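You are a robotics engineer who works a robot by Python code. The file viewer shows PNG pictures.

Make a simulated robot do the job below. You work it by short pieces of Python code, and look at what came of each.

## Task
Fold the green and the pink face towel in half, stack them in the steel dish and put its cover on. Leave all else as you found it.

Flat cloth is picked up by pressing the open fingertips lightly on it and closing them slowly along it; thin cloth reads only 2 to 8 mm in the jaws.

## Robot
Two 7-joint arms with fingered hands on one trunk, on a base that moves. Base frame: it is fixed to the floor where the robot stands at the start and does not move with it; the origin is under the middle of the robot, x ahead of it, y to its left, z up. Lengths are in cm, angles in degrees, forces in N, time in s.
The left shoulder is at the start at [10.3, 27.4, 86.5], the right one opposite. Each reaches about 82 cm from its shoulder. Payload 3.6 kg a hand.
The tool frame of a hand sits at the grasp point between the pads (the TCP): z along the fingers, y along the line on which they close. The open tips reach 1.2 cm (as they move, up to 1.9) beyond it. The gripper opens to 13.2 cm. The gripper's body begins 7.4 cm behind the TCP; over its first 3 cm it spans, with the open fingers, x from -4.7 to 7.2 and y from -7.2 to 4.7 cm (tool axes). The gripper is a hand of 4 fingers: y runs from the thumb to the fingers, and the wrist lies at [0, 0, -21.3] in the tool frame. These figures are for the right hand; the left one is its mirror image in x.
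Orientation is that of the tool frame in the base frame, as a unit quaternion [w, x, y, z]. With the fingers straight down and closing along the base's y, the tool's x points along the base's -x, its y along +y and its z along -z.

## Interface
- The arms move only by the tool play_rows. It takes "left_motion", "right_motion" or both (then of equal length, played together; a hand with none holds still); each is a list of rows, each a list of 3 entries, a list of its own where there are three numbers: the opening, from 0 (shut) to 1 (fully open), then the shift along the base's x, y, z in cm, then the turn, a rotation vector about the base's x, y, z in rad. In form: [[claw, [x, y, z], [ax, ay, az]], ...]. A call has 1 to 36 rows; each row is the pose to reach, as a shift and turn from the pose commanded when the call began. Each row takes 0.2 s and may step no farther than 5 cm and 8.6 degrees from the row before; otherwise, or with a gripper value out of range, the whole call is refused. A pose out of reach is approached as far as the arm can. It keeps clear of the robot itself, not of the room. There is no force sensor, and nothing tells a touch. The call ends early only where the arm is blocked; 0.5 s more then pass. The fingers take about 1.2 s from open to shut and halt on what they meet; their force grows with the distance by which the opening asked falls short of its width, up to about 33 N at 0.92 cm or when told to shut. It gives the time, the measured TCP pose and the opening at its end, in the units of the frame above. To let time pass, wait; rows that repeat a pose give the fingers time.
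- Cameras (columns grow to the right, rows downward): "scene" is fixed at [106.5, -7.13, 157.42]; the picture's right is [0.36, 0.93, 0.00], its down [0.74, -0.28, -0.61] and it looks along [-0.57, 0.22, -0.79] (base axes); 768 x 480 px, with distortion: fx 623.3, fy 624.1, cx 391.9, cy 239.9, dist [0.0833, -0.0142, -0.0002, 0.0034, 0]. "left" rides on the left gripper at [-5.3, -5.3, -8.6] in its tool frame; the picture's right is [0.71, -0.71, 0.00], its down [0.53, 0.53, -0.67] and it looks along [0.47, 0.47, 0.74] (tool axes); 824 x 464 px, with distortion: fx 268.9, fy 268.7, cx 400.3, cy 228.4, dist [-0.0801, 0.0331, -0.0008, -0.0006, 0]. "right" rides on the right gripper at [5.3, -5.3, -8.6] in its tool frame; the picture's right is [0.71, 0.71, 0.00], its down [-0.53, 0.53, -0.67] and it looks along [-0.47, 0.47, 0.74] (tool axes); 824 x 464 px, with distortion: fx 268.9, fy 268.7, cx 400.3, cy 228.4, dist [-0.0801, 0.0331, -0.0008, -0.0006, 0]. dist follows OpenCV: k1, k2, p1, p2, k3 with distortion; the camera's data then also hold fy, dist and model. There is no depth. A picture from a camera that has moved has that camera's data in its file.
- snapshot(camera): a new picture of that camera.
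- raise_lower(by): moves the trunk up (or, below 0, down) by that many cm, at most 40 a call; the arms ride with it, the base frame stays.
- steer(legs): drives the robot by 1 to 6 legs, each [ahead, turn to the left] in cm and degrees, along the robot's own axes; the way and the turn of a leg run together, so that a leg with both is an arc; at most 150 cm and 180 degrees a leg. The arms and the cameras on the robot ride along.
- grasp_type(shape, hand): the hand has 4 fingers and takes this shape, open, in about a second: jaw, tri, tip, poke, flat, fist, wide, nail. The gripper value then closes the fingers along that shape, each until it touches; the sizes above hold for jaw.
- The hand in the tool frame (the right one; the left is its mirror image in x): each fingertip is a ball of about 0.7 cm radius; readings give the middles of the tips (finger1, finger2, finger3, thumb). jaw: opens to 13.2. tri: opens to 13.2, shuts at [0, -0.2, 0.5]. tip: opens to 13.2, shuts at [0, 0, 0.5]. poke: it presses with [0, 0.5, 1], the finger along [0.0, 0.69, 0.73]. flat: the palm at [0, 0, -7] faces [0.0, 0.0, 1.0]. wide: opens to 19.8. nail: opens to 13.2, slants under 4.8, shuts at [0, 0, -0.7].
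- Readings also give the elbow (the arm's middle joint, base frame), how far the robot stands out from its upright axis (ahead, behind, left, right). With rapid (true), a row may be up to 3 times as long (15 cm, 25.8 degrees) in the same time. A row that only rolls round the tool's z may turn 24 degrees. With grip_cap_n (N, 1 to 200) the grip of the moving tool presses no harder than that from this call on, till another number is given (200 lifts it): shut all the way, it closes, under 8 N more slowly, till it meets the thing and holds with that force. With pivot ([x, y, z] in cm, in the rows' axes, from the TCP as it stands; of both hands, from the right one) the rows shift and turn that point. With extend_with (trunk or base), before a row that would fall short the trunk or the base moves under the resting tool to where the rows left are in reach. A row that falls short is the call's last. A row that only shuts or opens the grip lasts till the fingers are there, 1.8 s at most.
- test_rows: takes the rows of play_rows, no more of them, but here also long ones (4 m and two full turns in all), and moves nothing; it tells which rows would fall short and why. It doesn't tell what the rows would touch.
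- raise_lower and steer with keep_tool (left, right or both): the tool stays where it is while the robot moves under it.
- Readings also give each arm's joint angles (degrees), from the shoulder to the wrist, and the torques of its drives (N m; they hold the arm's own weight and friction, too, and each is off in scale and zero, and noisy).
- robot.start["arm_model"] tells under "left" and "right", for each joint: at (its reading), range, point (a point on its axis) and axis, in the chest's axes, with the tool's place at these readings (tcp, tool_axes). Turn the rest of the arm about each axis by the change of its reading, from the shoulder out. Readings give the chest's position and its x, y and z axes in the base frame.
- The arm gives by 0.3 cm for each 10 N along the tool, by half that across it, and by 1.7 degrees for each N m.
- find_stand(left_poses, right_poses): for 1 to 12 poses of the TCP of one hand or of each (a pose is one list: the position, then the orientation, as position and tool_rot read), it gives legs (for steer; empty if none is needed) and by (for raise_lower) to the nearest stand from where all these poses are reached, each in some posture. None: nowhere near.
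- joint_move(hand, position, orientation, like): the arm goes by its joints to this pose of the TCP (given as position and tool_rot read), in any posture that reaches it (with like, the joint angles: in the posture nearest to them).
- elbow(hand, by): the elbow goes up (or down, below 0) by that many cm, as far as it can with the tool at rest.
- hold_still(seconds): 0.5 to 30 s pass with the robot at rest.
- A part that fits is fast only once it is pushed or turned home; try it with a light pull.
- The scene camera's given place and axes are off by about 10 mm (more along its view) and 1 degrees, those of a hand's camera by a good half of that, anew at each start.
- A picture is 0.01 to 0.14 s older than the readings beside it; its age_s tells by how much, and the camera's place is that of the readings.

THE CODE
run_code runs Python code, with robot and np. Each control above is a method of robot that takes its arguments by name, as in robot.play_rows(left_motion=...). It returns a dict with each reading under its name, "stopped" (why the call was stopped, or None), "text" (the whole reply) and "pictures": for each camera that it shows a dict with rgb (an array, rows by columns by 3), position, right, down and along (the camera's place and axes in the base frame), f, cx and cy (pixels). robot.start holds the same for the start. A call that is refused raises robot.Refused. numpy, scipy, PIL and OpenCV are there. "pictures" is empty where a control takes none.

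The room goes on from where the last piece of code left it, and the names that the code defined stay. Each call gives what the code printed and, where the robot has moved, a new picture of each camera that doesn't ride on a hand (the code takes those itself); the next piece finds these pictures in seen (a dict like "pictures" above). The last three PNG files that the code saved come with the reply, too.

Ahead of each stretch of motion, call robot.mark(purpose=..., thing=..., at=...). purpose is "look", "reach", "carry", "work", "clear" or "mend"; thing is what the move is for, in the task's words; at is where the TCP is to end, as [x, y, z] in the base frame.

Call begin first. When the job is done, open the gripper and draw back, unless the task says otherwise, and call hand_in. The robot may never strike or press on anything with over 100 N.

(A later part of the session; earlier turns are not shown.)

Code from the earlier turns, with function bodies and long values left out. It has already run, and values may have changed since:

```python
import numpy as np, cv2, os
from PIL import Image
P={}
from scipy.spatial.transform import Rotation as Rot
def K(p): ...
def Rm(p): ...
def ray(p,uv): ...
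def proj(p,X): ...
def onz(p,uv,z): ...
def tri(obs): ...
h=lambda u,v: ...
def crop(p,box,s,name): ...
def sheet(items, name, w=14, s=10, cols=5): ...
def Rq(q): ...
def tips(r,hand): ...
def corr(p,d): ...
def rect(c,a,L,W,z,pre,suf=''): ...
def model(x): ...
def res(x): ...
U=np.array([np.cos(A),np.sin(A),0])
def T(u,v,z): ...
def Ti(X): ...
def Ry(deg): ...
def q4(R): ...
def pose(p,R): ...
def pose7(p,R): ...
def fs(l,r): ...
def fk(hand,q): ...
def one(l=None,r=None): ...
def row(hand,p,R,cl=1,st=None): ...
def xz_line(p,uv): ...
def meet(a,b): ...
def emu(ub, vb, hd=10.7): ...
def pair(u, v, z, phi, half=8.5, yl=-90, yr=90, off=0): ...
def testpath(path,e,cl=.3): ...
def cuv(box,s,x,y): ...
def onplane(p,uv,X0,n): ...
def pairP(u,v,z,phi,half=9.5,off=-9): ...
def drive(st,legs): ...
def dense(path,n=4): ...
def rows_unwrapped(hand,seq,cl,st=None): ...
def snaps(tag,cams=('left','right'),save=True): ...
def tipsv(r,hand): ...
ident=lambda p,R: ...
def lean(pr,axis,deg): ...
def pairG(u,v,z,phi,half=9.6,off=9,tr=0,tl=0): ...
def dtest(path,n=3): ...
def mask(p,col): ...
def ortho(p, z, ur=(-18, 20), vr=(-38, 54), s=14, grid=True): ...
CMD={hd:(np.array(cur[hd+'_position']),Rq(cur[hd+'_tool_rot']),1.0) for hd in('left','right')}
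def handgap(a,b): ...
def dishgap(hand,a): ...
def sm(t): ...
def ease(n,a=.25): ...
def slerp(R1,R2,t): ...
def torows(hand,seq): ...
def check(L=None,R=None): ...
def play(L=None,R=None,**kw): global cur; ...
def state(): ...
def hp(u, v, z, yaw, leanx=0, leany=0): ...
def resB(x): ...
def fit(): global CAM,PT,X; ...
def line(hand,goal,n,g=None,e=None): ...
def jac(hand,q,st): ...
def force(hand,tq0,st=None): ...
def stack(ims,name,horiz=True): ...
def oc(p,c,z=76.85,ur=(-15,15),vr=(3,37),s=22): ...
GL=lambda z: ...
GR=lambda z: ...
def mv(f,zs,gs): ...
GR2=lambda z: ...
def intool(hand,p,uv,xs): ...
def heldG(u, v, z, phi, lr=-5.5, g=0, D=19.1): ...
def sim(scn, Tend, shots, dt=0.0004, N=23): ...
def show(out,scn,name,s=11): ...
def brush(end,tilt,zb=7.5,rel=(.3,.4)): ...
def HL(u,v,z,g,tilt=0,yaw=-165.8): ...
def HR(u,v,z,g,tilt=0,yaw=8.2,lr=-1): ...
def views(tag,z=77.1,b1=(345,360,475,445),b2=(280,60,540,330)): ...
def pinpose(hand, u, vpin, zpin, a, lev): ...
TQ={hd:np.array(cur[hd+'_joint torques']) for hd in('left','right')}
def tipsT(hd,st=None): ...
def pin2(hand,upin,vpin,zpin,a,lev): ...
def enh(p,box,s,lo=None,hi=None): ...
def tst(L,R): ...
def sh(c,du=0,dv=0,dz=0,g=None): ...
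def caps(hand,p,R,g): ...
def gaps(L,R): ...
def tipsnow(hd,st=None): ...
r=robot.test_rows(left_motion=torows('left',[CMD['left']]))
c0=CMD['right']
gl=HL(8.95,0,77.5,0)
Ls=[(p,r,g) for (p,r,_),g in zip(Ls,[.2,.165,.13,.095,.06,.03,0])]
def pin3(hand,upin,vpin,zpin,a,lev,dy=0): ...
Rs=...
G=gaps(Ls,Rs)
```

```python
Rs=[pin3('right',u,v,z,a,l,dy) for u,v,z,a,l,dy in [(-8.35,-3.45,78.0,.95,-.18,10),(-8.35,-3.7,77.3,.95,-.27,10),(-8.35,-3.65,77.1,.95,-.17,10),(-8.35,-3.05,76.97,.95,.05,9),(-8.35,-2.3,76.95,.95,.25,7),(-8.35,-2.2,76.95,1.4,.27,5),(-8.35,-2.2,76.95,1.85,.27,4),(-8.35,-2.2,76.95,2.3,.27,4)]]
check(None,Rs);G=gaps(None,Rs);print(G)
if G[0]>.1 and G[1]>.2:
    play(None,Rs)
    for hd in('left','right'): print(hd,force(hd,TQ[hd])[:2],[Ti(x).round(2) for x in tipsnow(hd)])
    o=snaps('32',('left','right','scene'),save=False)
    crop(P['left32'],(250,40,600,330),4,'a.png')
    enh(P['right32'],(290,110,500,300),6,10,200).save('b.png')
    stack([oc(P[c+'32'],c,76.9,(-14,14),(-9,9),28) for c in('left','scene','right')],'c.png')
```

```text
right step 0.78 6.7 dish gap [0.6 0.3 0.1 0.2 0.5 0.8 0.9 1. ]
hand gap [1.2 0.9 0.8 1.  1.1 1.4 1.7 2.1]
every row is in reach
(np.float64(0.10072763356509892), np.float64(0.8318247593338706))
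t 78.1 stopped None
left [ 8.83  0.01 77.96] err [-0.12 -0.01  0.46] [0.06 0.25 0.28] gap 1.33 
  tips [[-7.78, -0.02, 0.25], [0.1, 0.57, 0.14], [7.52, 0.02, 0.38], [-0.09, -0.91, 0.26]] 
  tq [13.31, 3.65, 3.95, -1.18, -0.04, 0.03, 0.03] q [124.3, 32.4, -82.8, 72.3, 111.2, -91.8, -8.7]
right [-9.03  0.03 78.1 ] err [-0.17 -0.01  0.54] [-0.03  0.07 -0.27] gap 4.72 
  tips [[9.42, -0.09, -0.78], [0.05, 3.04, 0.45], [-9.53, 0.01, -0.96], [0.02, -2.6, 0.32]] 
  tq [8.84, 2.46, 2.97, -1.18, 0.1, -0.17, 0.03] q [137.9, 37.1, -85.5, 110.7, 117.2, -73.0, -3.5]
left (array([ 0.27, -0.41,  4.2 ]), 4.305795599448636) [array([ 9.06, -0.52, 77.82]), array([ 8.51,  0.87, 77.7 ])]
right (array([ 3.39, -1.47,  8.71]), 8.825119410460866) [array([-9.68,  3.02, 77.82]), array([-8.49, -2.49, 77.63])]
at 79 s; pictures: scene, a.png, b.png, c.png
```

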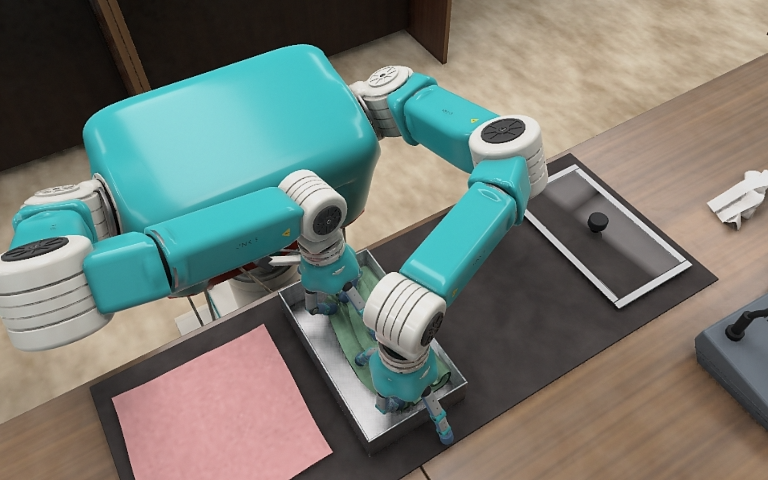

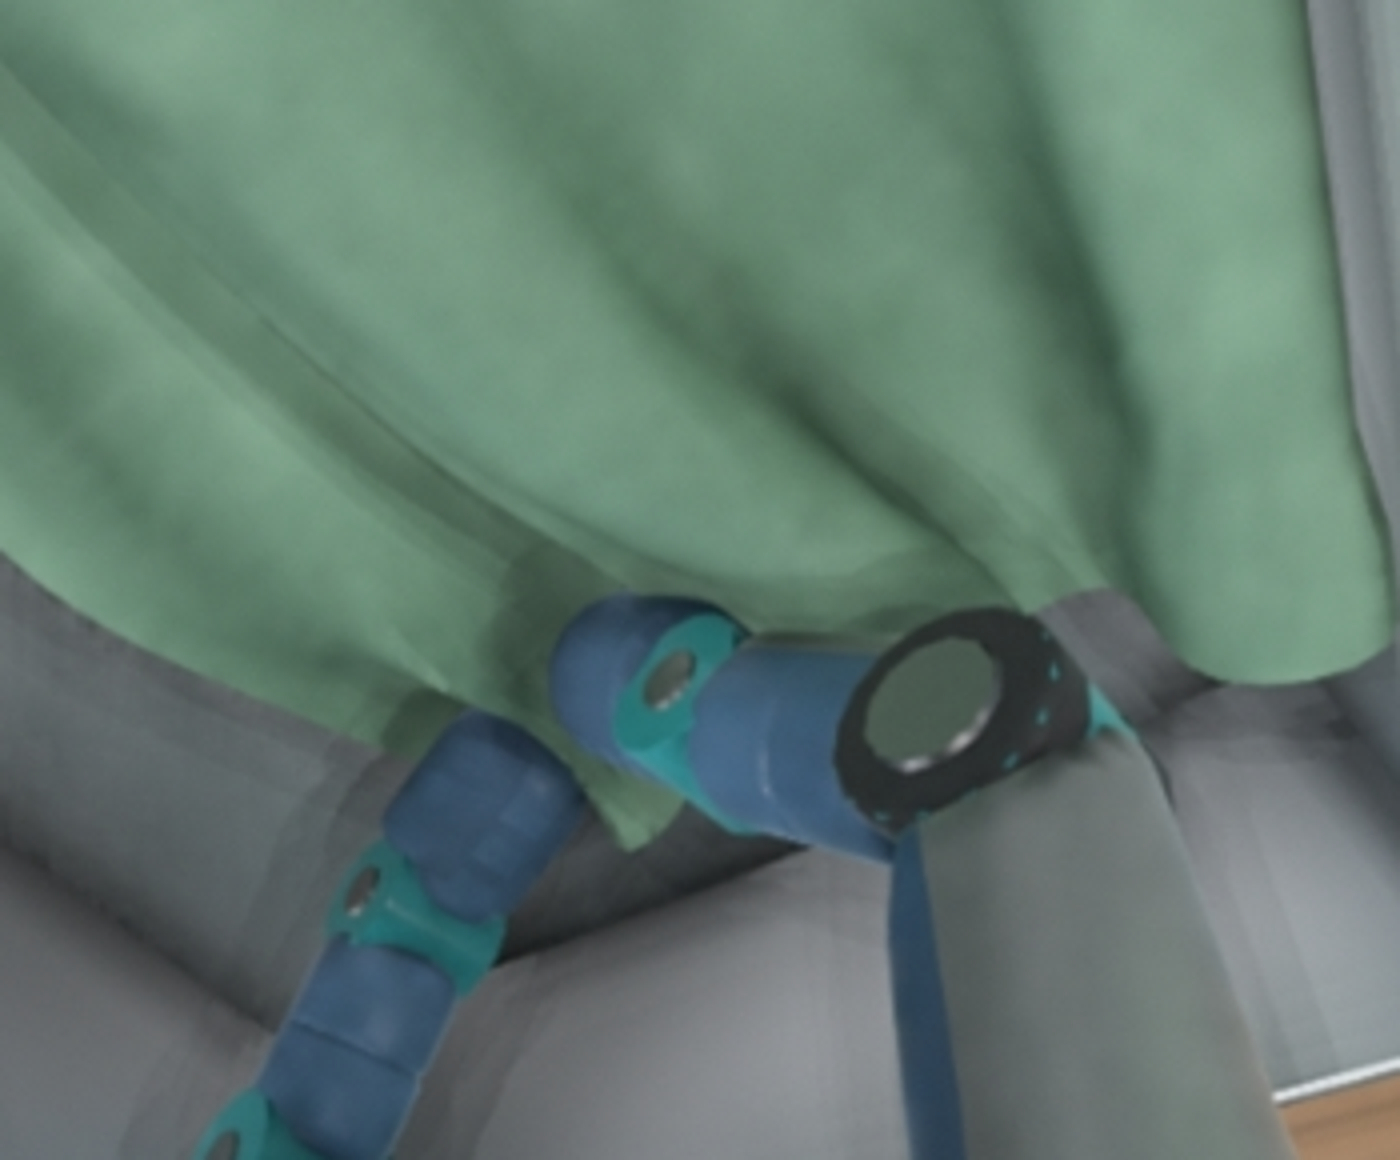

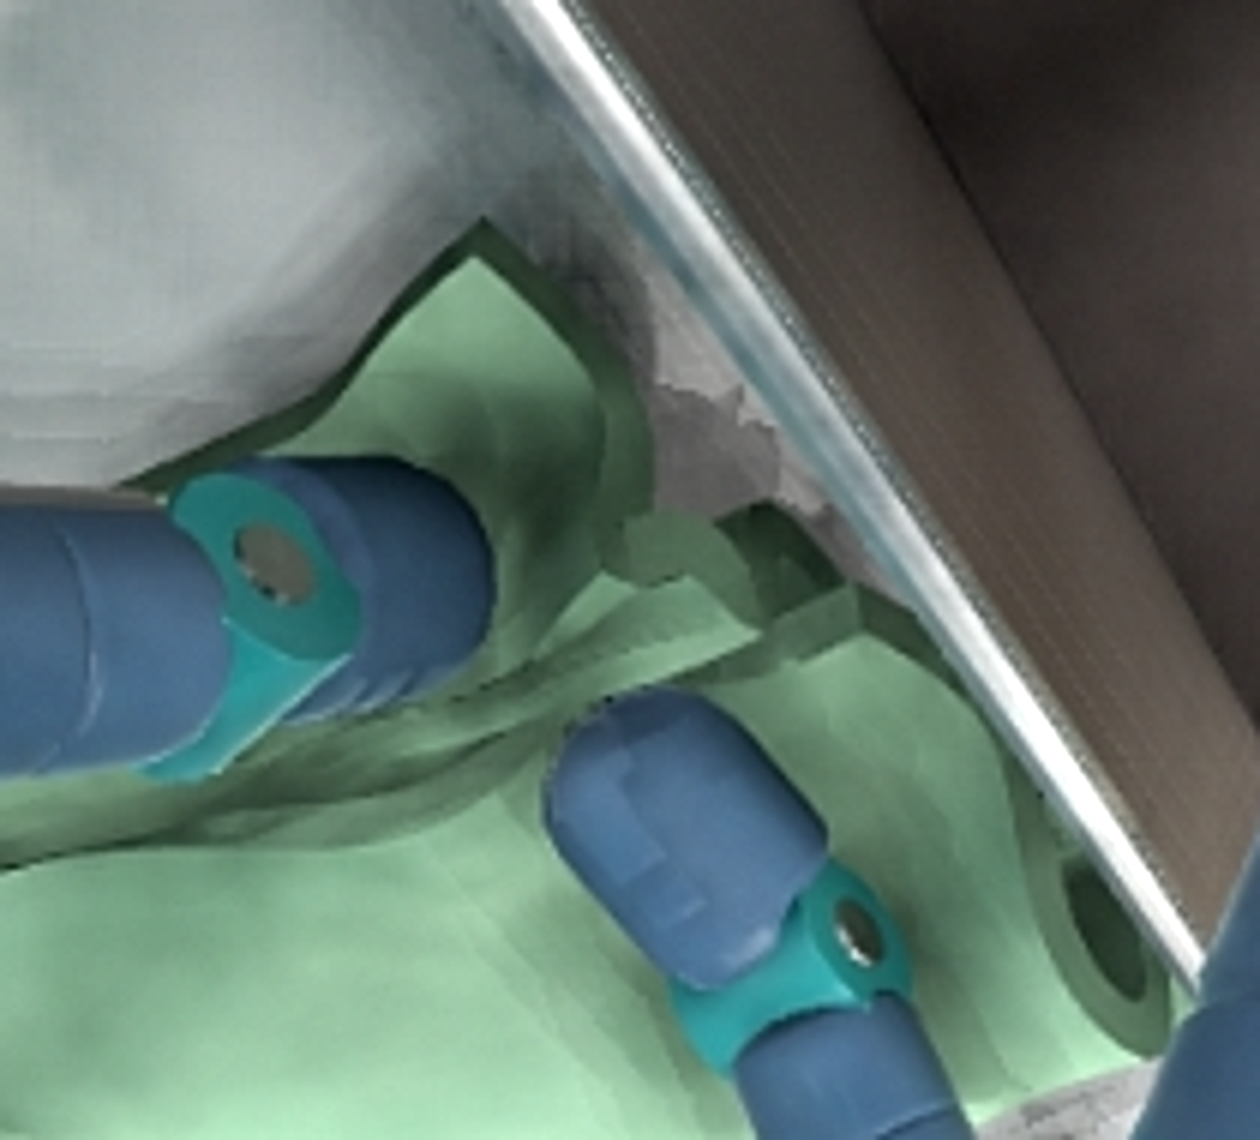

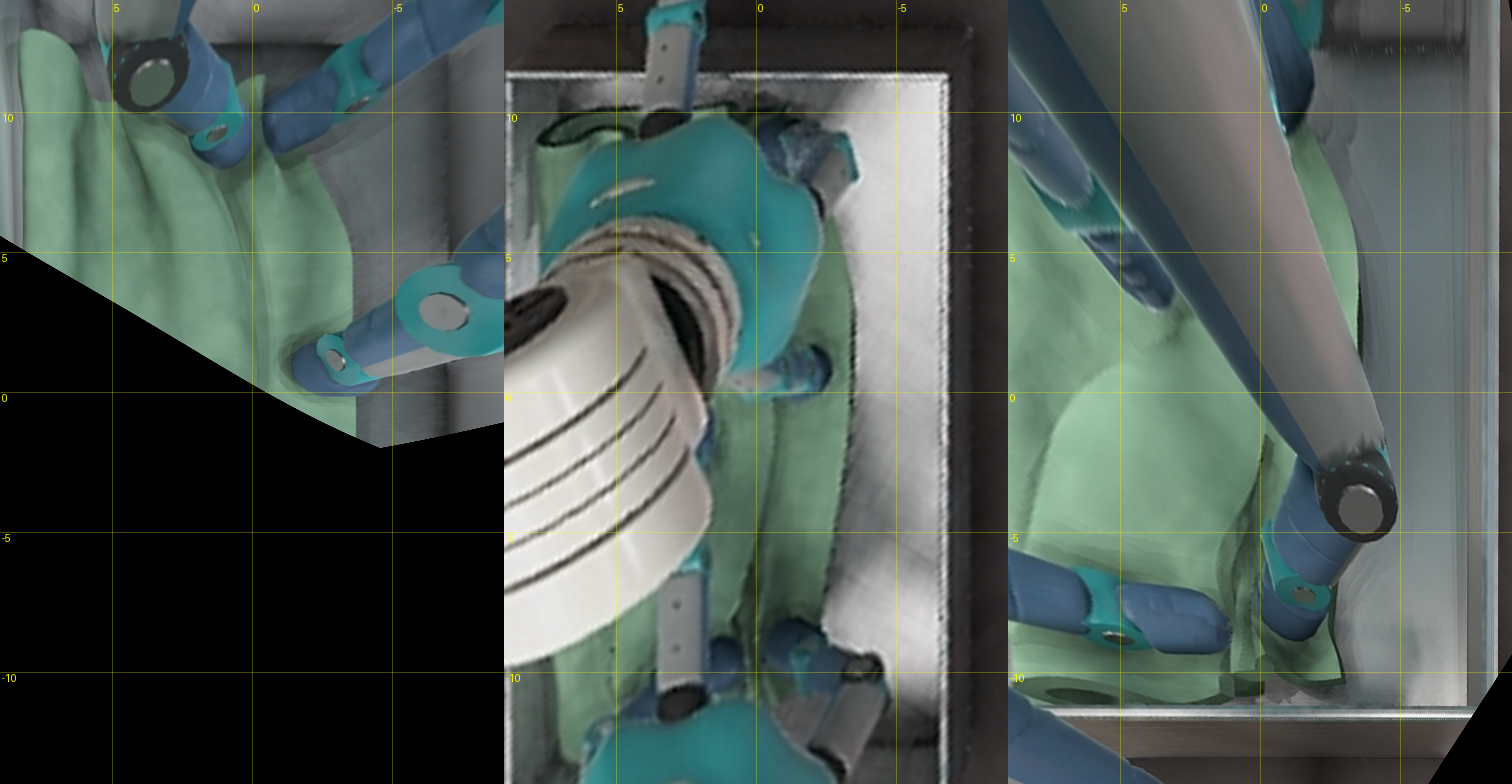

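```python
o=snaps('33',('right',),save=False)
enh(P['right33'],(290,110,500,300),6,10,200).save('a.png')
print(robot.test_rows(right_motion=torows('right',[CMD['right']]))['text'], Ti(CMD['right'][0]))
```

```text
every row is in reach
right fingertips at the last pose, as now bent (base frame): [[49.3, 0.0, 77.1], [56.7, 4.2, 77.6], [64.4, 6.3, 78.2], [57.5, 2.3, 77.4]] [-8.87  0.01 77.56]
at 79 s; pictures: scene, a.png
```

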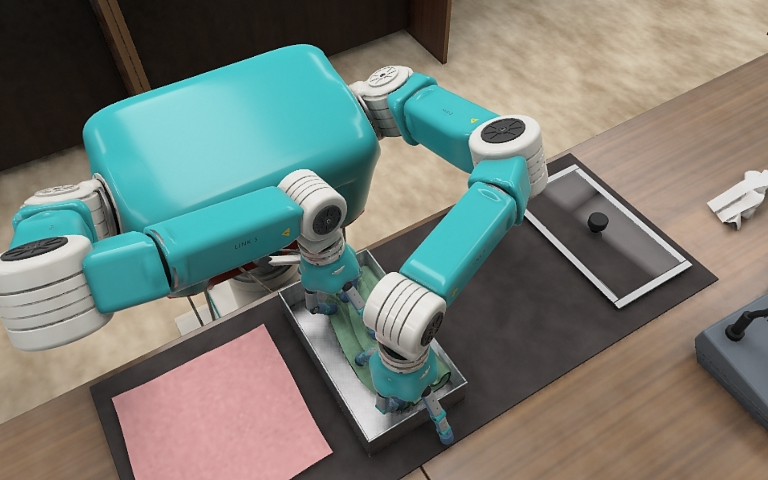

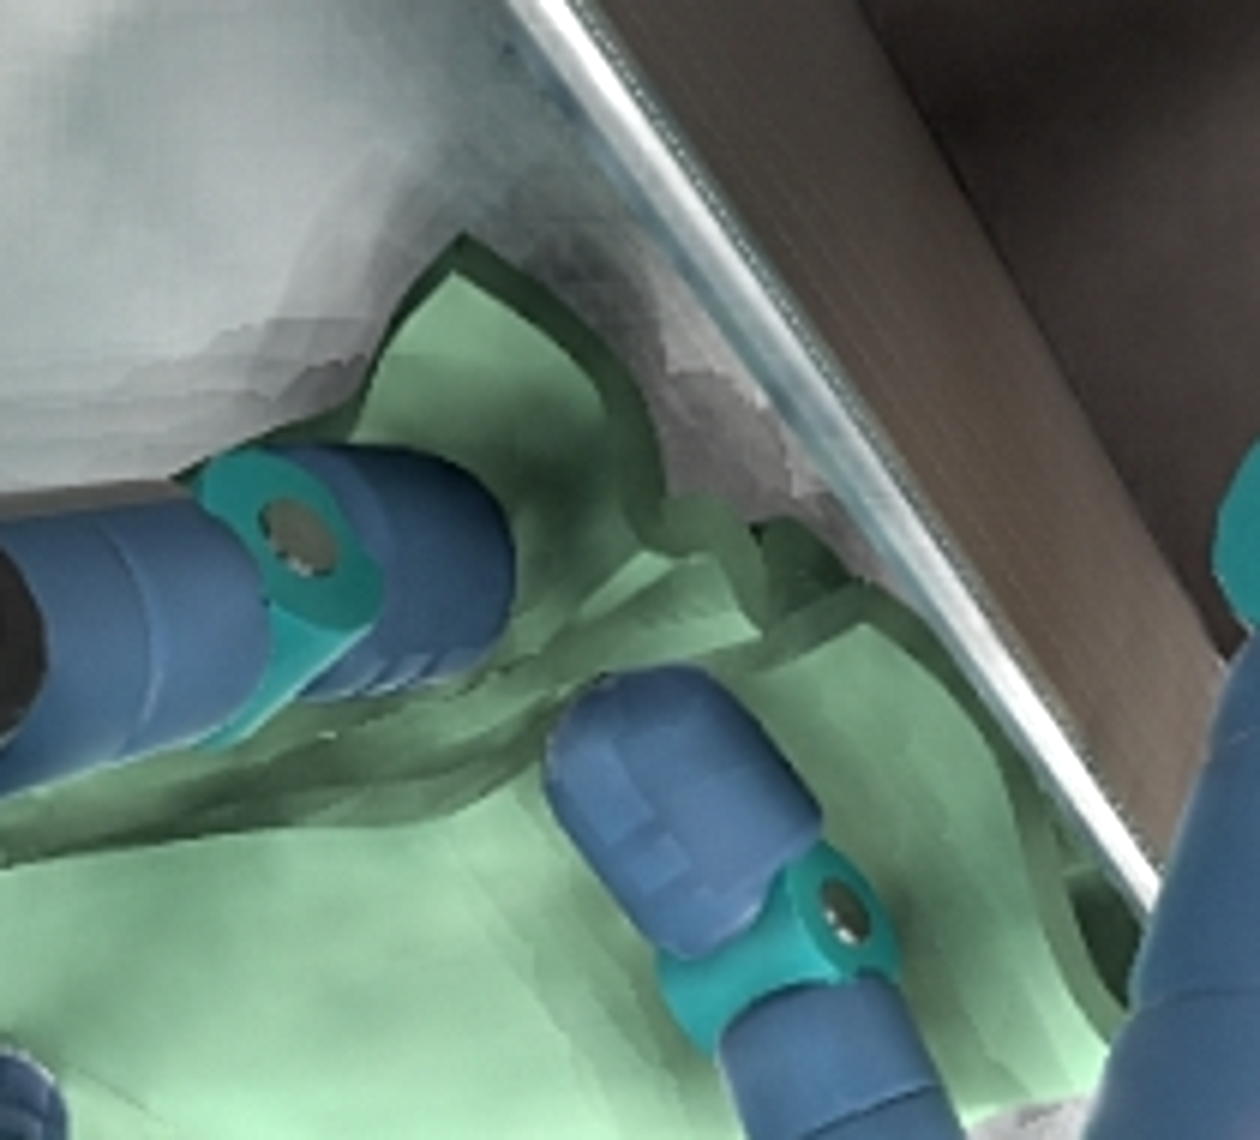

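```python
cR=CMD['right'];cL=CMD['left']
Rs=[sh(cR,g=.1),sh(cR,g=0),sh(cR,g=0)];Ls=[cL]*3
gl=HL(8.95,.3,84,0);gr=HR(-9.0,.3,84,0)
e=[.06,.2,.42,.66,.88,1]
Ls+=line('left',gl,6,g=0,e=e);Rs+=[(p,r,0) for p,r,g in line('right',gr,6,g=0,e=e)]
check(Ls,Rs);G=gaps(Ls,Rs);print(G)
if G[0]>.1 and G[1]>.2:
    robot.mark(purpose='mend',thing='green face towel',at=[float(x) for x in Ls[-1][0]])
    play(Ls,Rs)
    o=snaps('34',('left','right','scene'),save=False)
    Image.fromarray(P['left34']['rgb']).resize((1648,928),Image.BICUBIC).save('a.png')
    Image.fromarray(P['right34']['rgb']).resize((1648,928),Image.BICUBIC).save('b.png')
    crop(P['scene34'],(270,220,490,460),5,'c.png')
```

```text
left step 1.56 0.0 dish gap [0.4 0.4 0.4 0.6 1.  1.7 2.5 3.  3.3]
right step 1.55 1.5 dish gap [1.  0.5 0.5 0.6 1.1 1.7 2.5 3.  3.4]
hand gap [2.1 2.4 2.4 2.4 2.3 2.2 2.1 2.  1.9]
every row is in reach
(np.float64(0.39128991061904383), np.float64(1.9493950166440943))
t 81.5 stopped None
left [ 8.77  0.33 84.31] err [-0.18 -0.01  0.31] [0.17 0.27 0.17] gap 1.27 
  tips [[-7.4, -0.01, 0.4], [0.07, 0.52, 0.22], [7.52, 0.02, 0.38], [-0.09, -0.91, 0.26]] 
  tq [14.71, 4.71, 4.57, -1.38, 0.03, 0.03, 0.07] q [129.3, 32.0, -79.5, 65.6, 113.4, -99.4, -11.6]
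right [-8.94  0.32 84.14] err [0.06 0.04 0.14] [ 0.2  -0.13  0.1 ] gap 0.66 
  tips [[8.86, 0.04, -0.38], [0.07, 0.54, 0.32], [-8.54, 0.01, -0.12], [0.01, -0.67, 0.44]] 
  tq [10.0, 5.03, 4.46, -2.82, -0.02, 0.0, -0.05] q [142.9, 35.8, -82.7, 100.2, 126.9, -84.0, -6.3]
at 82 s; pictures: scene, a.png, b.png, c.png
```

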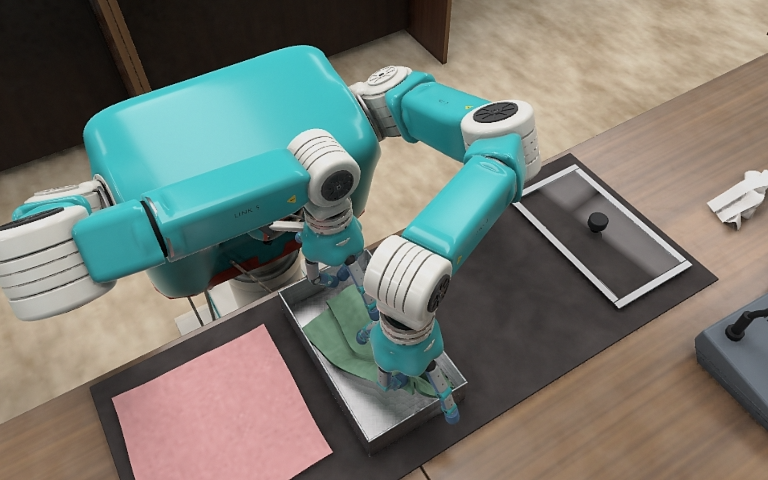

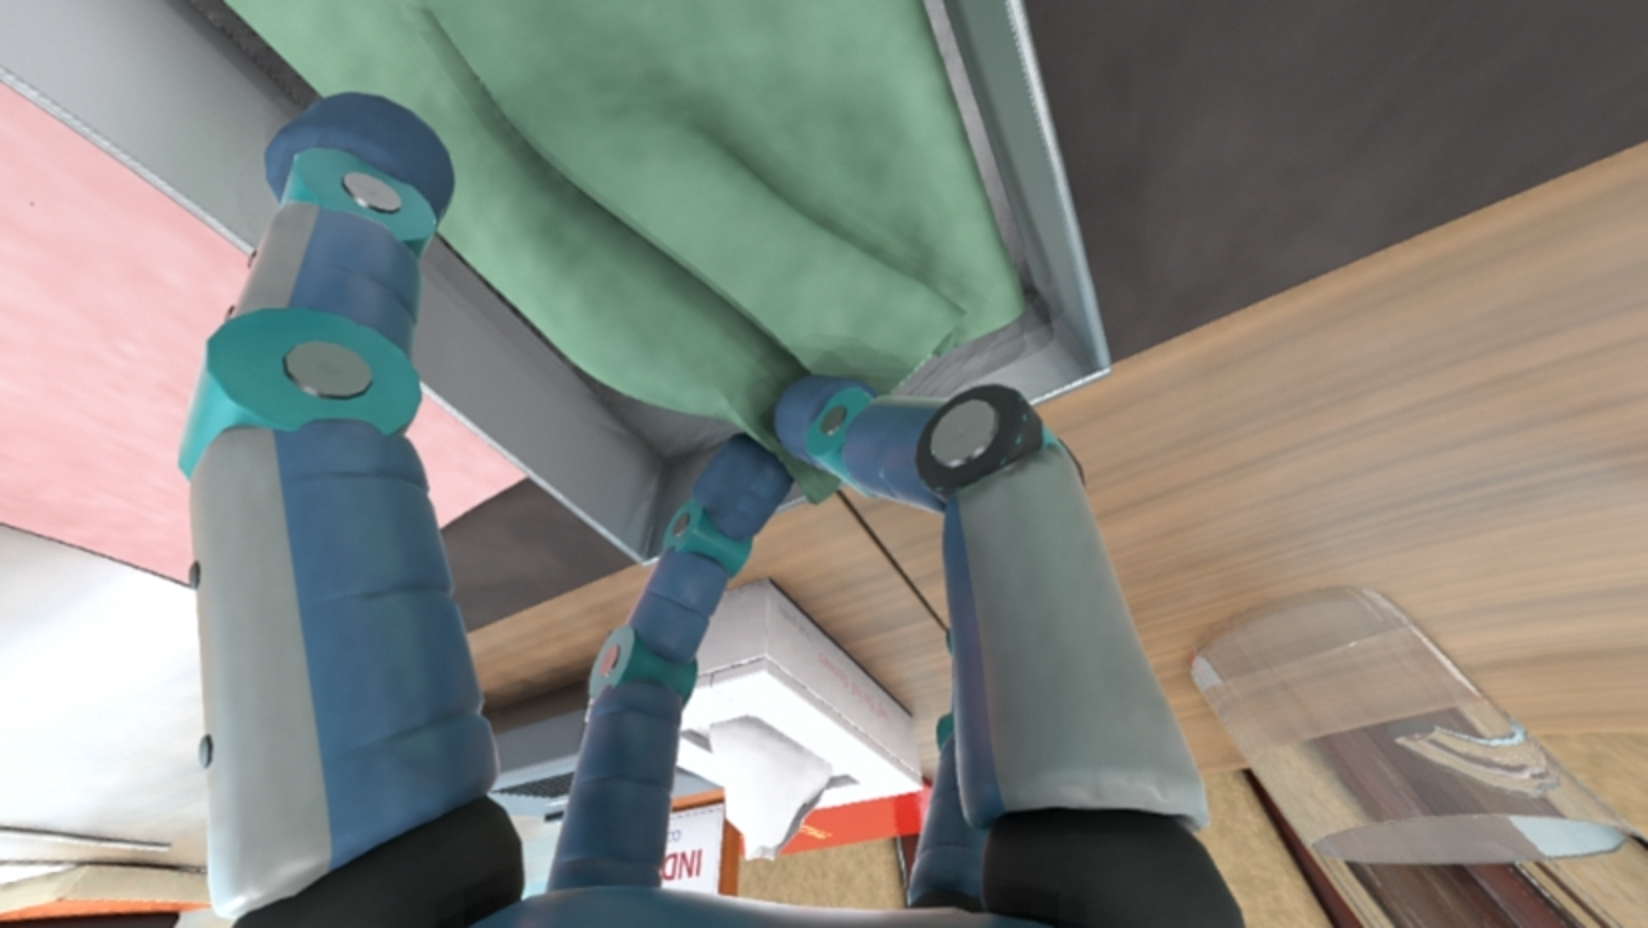

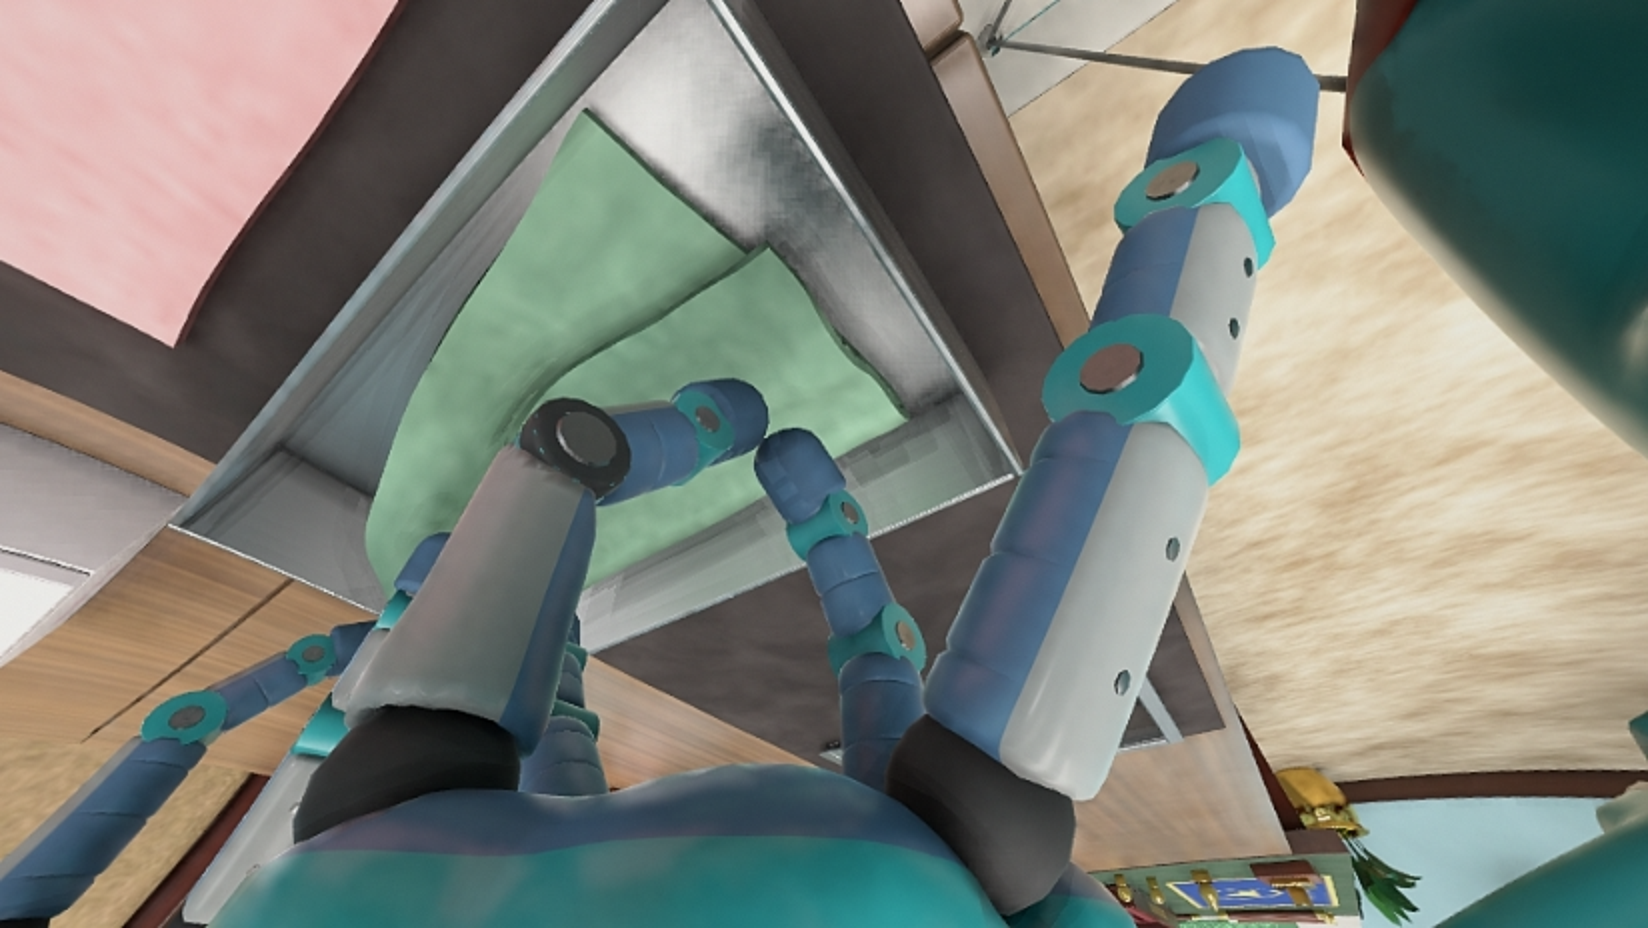

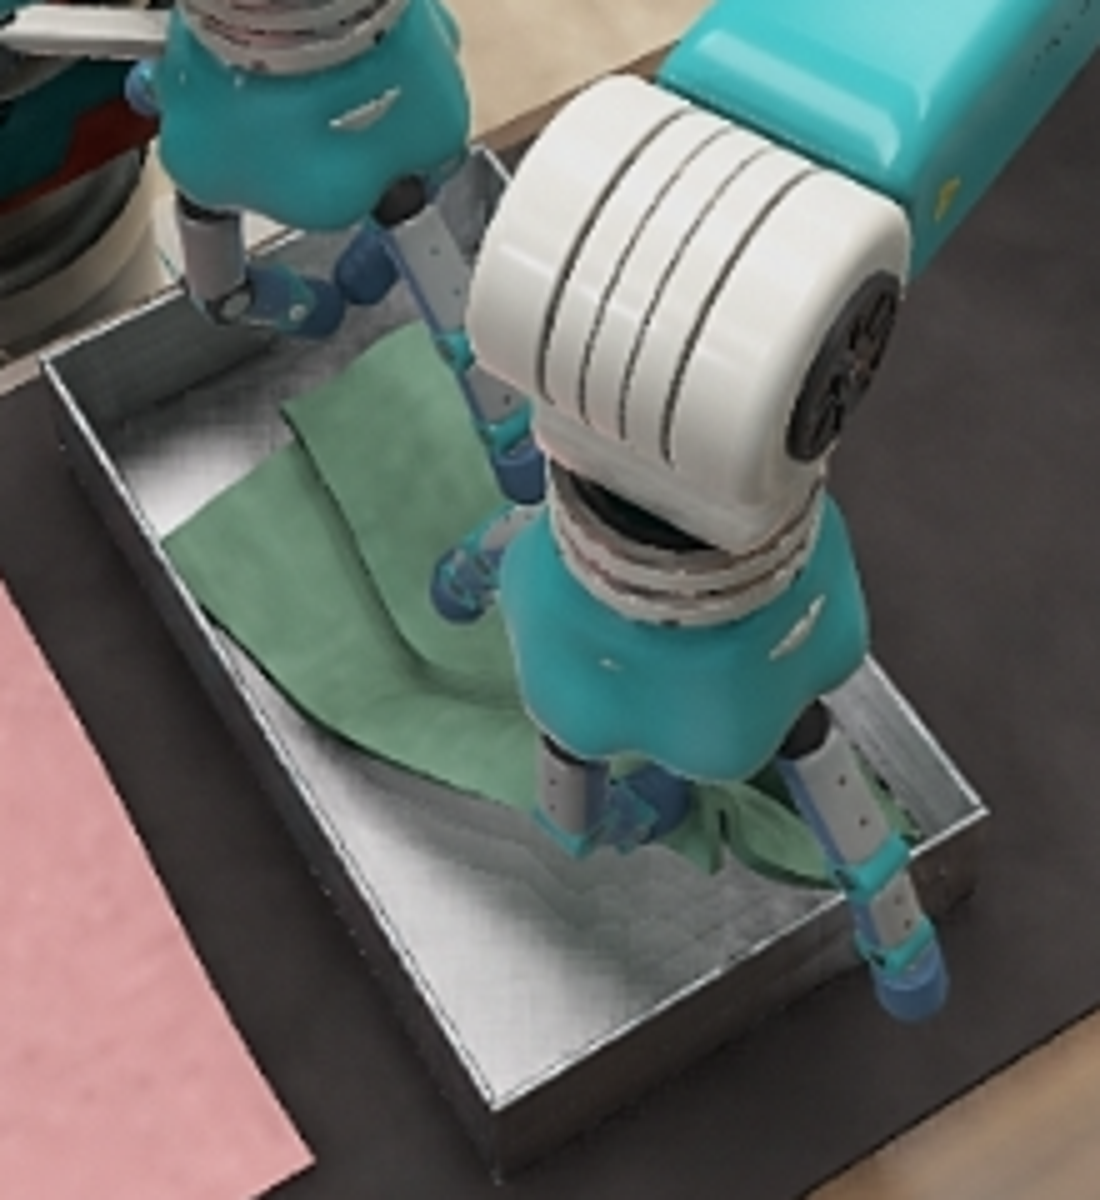

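```python
stack([oc(P[c+'34'],c,76.9,(-14,14),(-9,9),28) for c in('left','scene','right')],'c.png')
gl=HL(8.9,0,79.3,0);gr=HR(-8.3,-1.6,81.2,.2,tilt=-8,yaw=14)
Ls=line('left',gl,6,g=0);Rs=line('right',gr,6);Rs=[(p,r,g) for (p,r,_),g in zip(Rs,[.08,.15,.2,.2,.2,.2])]
check(Ls,Rs);G=gaps(Ls,Rs);print(G)
```

```text
left step 0.95 0.0 dish gap [3.1 2.8 2.4 1.9 1.4 1.2]
right step 0.7 2.0 dish gap [3.2 3.  2.9 2.9 2.5 2.3]
hand gap [1.5 1.4 1.3 1.2 1.1 1. ]
every row is in reach
(np.float64(1.215812968576435), np.float64(1.0467034386056353))
at 82 s; pictures: scene, c.png
```

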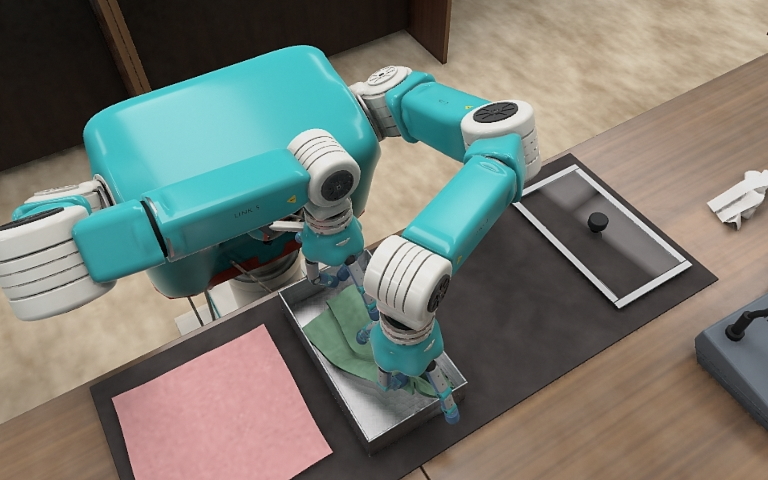

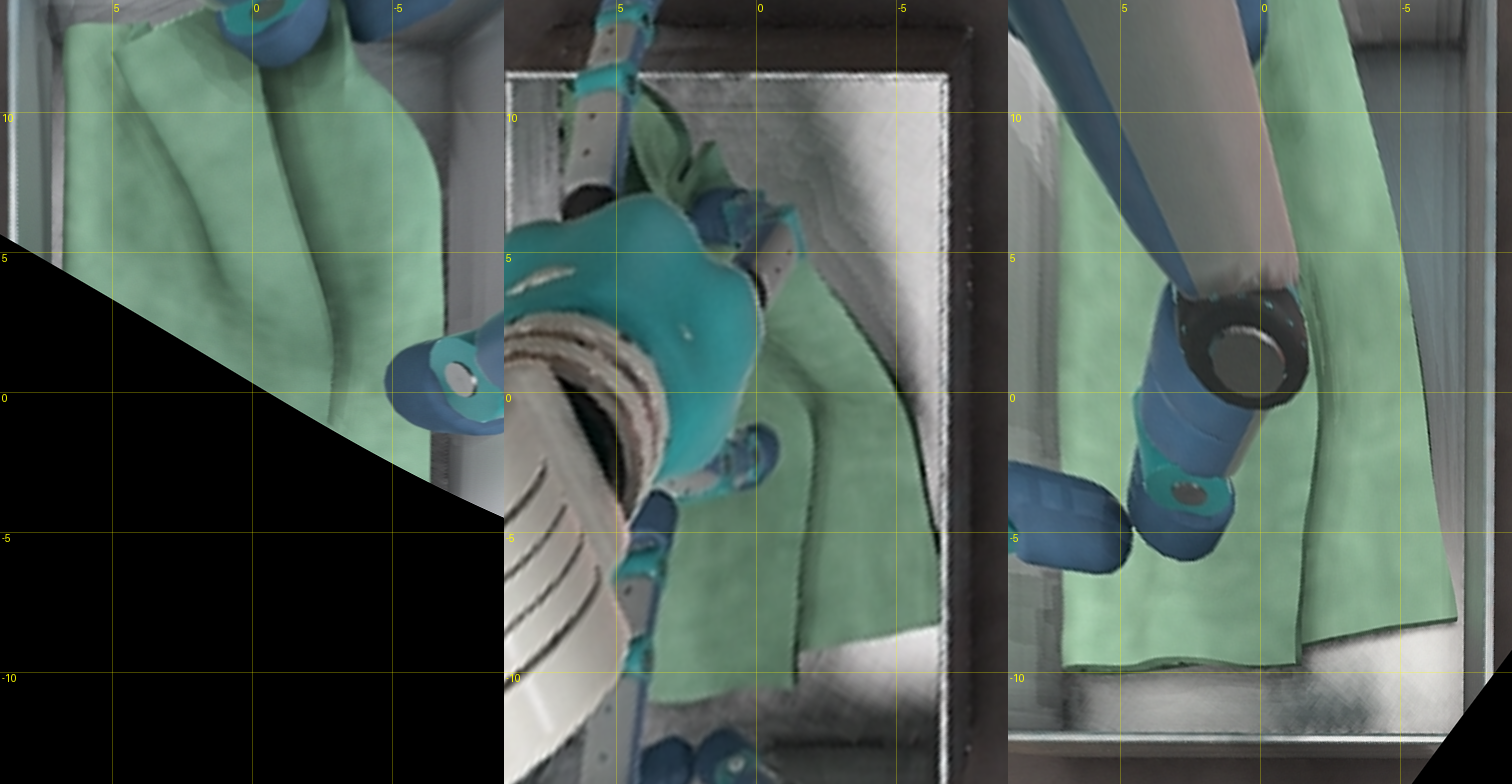

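```python
def pinI(hand,u,v,z,a,tilt,dy=0):
    # the inner (+v) tip stands at (u,v,z); tilt>0: wrist to -v
    R_=Ry(10.7+(8.2 if hand=='right' else -165.8)+dy)*Rot.from_euler('y',-3 if hand=='right' else -.5,degrees=True)
    R_=Rot.from_rotvec(U*np.radians(tilt))*R_
    return (T(u,v,z)-R_.apply([0,a if hand=='right' else -a,.48]),R_,(a-.7)/6.6)
Rs=[pinI('right',u,v,z,a,t,2) for u,v,z,a,t in [(-8.8,.6,83,1.2,-4),(-8.3,0,81.9,1.7,-10),(-7.7,-.9,80.5,1.95,-16),(-7.2,-1.8,79.1,1.95,-20),(-7.0,-2.15,77.9,1.95,-22),(-7.0,-2.2,77.0,1.95,-22),(-7.05,-2.0,76.95,1.95,-20),(-7.3,-1.3,76.92,1.95,-13),(-7.6,-.5,76.88,1.95,-6),(-7.8,0,76.85,1.95,0)]]
check(None,Rs);G=gaps(None,Rs);print(G)
for r in Rs[4:]: print(Ti(r[0]).round(2),Ti(r[0]+r[1].apply([0,-1.95,.48])).round(2),Ti(r[0]+r[1].apply([-9.6,0,-.9])).round(2))
```

```text
right step 1.7 7.0 dish gap [ 3.4  3.2  1.7  0.8  0.3 -0.1 -0.1 -0.  -0.1 -0.1]
hand gap [ 1.   0.1 -0.6 -0.6  0.   0.6  0.7  0.8  1.1  1.3]
every row is in reach
(np.float64(-0.14331724476992772), np.float64(-0.6300632316879353))
[-6.68 -3.75 79.07] [-6.31 -5.71 79.34] [ 2.71 -1.66 79.73]
[-6.68 -3.8  78.17] [-6.31 -5.76 78.44] [ 2.71 -1.71 78.83]
[-6.73 -3.64 78.06] [-6.36 -5.61 78.26] [ 2.66 -1.58 78.8 ]
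[-6.98 -3.07 77.82] [-6.61 -5.04 77.78] [ 2.41 -1.11 78.81]
[-7.28 -2.36 77.56] [-6.91 -4.32 77.28] [ 2.11 -0.54 78.77]
[-7.48 -1.92 77.33] [-7.11 -3.84 76.85] [ 1.91 -0.23 78.73]
at 82 s; pictures: scene
```

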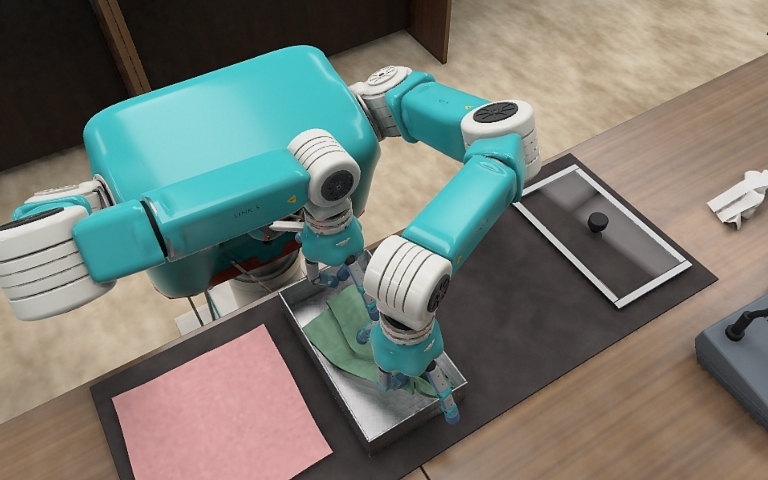

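```python
def pinI(hand,u,v,z,a,tilt,dy=0,ly=-3):
    R_=Ry(10.7+(8.2 if hand=='right' else -165.8)+dy)*Rot.from_euler('y',ly,degrees=True)
    R_=Rot.from_rotvec(U*np.radians(tilt))*R_
    return (T(u,v,z)-R_.apply([0,a if hand=='right' else -a,.48]),R_,(a-.7)/6.6)
WP=[(-9,.8,83,1.2,-4,.25),(-8.6,.3,81.7,1.7,-10,.55),(-8,-.6,80.2,1.95,-16,.85),(-7.4,-1.7,78.9,1.95,-20,1),(-7.15,-2.15,77.8,1.95,-22,1),(-7.15,-2.2,77.0,1.95,-22,1),(-7.25,-2.0,76.95,1.95,-20,1),(-7.6,-1.3,76.92,1.95,-13,1),(-8,-.5,76.88,1.95,-6,1),(-8.3,0,76.85,1.95,0,1)]
for dy in (2,6,10):
  for ly in(-6,-8):
    for (lv,lz,lyaw) in [(.3,84,-165.8),(-.7,84,-158),(-1,82.5,-156),(-1.2,81,-155)]:
        Rs=[pinI('right',u,v,z,a,t,dy*k,-1+(ly+1)*k) for u,v,z,a,t,k in WP]
        Ls=line('left',HL(8.95,lv,lz,0,yaw=lyaw),10,g=0,e=[.3,.65,.9]+[1]*7)
        print(dy,ly,lv,lz,lyaw,np.round(gaps(Ls,Rs),2),Ti(Rs[-1][0]+Rs[-1][1].apply([-9.6,0,-.9])).round(1))
```

```text
2 -6 0.3 84 -165.8 [ 0.02 -0.47] [ 1.3 -0.3 79.2]
2 -6 -0.7 84 -158 [0.02 1.22] [ 1.3 -0.3 79.2]
2 -6 -1 82.5 -156 [0.02 1.29] [ 1.3 -0.3 79.2]
2 -6 -1.2 81 -155 [0.02 1.25] [ 1.3 -0.3 79.2]
2 -8 0.3 84 -165.8 [-0.05 -0.55] [ 1.2 -0.3 79.6]
2 -8 -0.7 84 -158 [-0.05  1.24] [ 1.2 -0.3 79.6]
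2 -8 -1 82.5 -156 [-0.05  1.29] [ 1.2 -0.3 79.6]
2 -8 -1.2 81 -155 [-0.05  1.3 ] [ 1.2 -0.3 79.6]
6 -6 0.3 84 -165.8 [-0.12 -0.02] [ 1.3  0.4 79.2]
6 -6 -0.7 84 -158 [-0.12  1.75] [ 1.3  0.4 79.2]
6 -6 -1 82.5 -156 [-0.12  1.83] [ 1.3  0.4 79.2]
6 -6 -1.2 81 -155 [-0.12  1.85] [ 1.3  0.4 79.2]
6 -8 0.3 84 -165.8 [-0.1 -0.1] [ 1.2  0.4 79.6]
6 -8 -0.7 84 -158 [-0.1   1.76] [ 1.2  0.4 79.6]
6 -8 -1 82.5 -156 [-0.1   1.87] [ 1.2  0.4 79.6]
6 -8 -1.2 81 -155 [-0.1   1.88] [ 1.2  0.4 79.6]
10 -6 0.3 84 -165.8 [-0.24  0.46] [ 1.2  1.1 79.2]
10 -6 -0.7 84 -158 [-0.24  1.93] [ 1.2  1.1 79.2]
10 -6 -1 82.5 -156 [-0.24  2.13] [ 1.2  1.1 79.2]
10 -6 -1.2 81 -155 [-0.24  2.22] [ 1.2  1.1 79.2]
10 -8 0.3 84 -165.8 [-0.28  0.41] [ 1.2  1.1 79.6]
10 -8 -0.7 84 -158 [-0.28  1.94] [ 1.2  1.1 79.6]
10 -8 -1 82.5 -156 [-0.28  2.15] [ 1.2  1.1 79.6]
10 -8 -1.2 81 -155 [-0.28  2.24] [ 1.2  1.1 79.6]
at 82 s; pictures: none, as the robot has not moved
```

```python
def dishgap2(hand,a):
    out=[]
    for x,r in caps(hand,*a):
        q=np.array([Ti(k) for k in x]);du=abs(q[:,0])-12.8;dv=abs(q[:,1]+.05)-7.35
        dh=np.where((du<0)&(dv<0),-np.maximum(du,dv),np.hypot(np.maximum(du,0),np.maximum(dv,0)))
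        out.append((np.hypot(dh,np.maximum(q[:,2]-81.35,0))-r-.1).min())
    return round(out[0],2),round(out[4],2),round(min(out[1:4]),2),round(min(out[5:8]),2)
for ly in (-6,-2,2,5):
    Rs=[pinI('right',u,v,z,a,t,0,-1+(ly+1)*k) for u,v,z,a,t,k in WP]
    print(ly,[tuple(float(x) for x in dishgap2('right',r)) for r in Rs[4:]])
```

```text
-6 [(0.48, 4.54, 3.78, 0.21), (0.05, 4.49, 3.71, 0.05), (0.03, 4.61, 3.62, 0.07), (0.13, 5.01, 3.3, 0.07), (0.36, 5.39, 2.93, 0.08), (0.34, 5.33, 2.65, 0.13)]
-2 [(0.65, 4.32, 4.12, 0.23), (0.04, 4.27, 4.11, 0.08), (0.07, 4.4, 4.01, 0.1), (0.22, 4.88, 3.67, 0.11), (0.27, 5.36, 3.27, 0.12), (0.37, 5.32, 2.97, 0.17)]
2 [(0.74, 4.08, 4.38, 0.25), (0.17, 4.03, 4.22, 0.11), (0.14, 4.19, 4.24, 0.13), (0.23, 4.74, 3.96, 0.14), (0.36, 5.35, 3.56, 0.16), (0.3, 5.32, 3.26, 0.2)]
5 [(0.85, 3.89, 4.33, 0.26), (0.27, 3.84, 4.17, 0.12), (0.31, 4.02, 4.19, 0.14), (0.3, 4.64, 4.14, 0.16), (0.37, 5.34, 3.74, 0.19), (0.37, 5.33, 3.44, 0.23)]
at 82 s; pictures: none, as the robot has not moved
```

```python
WP=[(-9,.8,83,1.2,-5,.25),(-8.7,.3,81.7,1.65,-12,.55),(-8.2,-.6,80.2,1.9,-19,.85),(-7.7,-1.7,78.9,1.9,-24,1),(-7.55,-2.1,77.8,1.9,-26,1),(-7.55,-2.1,77.0,1.9,-26,1),(-7.7,-1.8,76.95,1.9,-23,1),(-8.0,-1.0,76.92,1.9,-16,1),(-8.4,0,76.88,1.9,-8,1),(-8.7,.7,76.85,1.9,0,1)]
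Rs=[pinI('right',u,v,z,a,t,0,-1) for u,v,z,a,t,k in WP]
Ls=line('left',HL(8.95,-.7,83.3,0,yaw=-157),10,g=0,e=[.3,.65,.9]+[1]*7)
check(Ls,Rs);G=gaps(Ls,Rs);print(G)
if G[0]>.15 and G[1]>.3:
    robot.mark(purpose='mend',thing='green face towel',at=[float(x) for x in Rs[-1][0]])
    play(Ls,Rs)
    for hd in('left','right'): print(hd,force(hd,TQ[hd])[:2],[Ti(x).round(2) for x in tipsnow(hd)])
    o=snaps('35',('left','right','scene'),save=False)
    crop(P['scene35'],(270,220,490,460),5,'a.png')
    enh(P['right35'],(250,70,520,310),5,10,200).save('b.png')
    stack([oc(P[c+'35'],c,76.9,(-14,14),(-9,9),28) for c in('left','scene','right')],'c.png')
```

```text
left step 0.43 3.1 dish gap [3.2 3.  2.9 2.8 2.8 2.8 2.8 2.8 2.8 2.8]
right step 1.7 8.0 dish gap [3.2 3.1 2.1 1.1 0.6 0.4 0.5 0.5 0.6 0.7]
hand gap [1.6 1.6 1.4 1.2 1.4 1.9 2.  2.4 2.9 3.2]
every row is in reach
(np.float64(0.39203934334208446), np.float64(1.1553715354982785))
t 84.2 stopped None
left [ 8.91 -0.75 83.41] err [-0.03 -0.05  0.11] [0.11 0.03 0.02] gap 1.27 
  tips [[-7.4, -0.01, 0.4], [0.07, 0.52, 0.22], [7.52, 0.02, 0.38], [-0.09, -0.91, 0.26]] 
  tq [15.46, 4.13, 4.74, -2.06, -0.02, -0.01, 0.03] q [129.7, 30.6, -81.8, 64.9, 114.5, -97.2, -2.9]
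right [-8.5  -1.08 78.11] err [-0.08  0.09  0.78] [-0.04 -0.05 -0.37] gap 2.35 
  tips [[9.61, 0.05, -1.01], [-0.02, 1.61, 0.49], [-9.62, 0.04, -1.0], [0.02, -1.6, 0.42]] 
  tq [7.4, 1.64, 2.37, -0.68, 0.3, 0.61, -0.1] q [137.8, 36.5, -86.7, 107.8, 120.7, -76.9, -3.2]
left (array([-0.59, -0.02,  0.13]), 0.07880890627305785) [array([ 9.17, -1.2 , 83.19]), array([ 8.47,  0.06, 83.15])]
right (array([ 3.9 , -2.93, 13.05]), 12.728986442638256) [array([-8.69,  0.52, 77.62]), array([-8.29, -2.67, 77.69])]
at 84 s; pictures: scene, a.png, b.png, c.png
```

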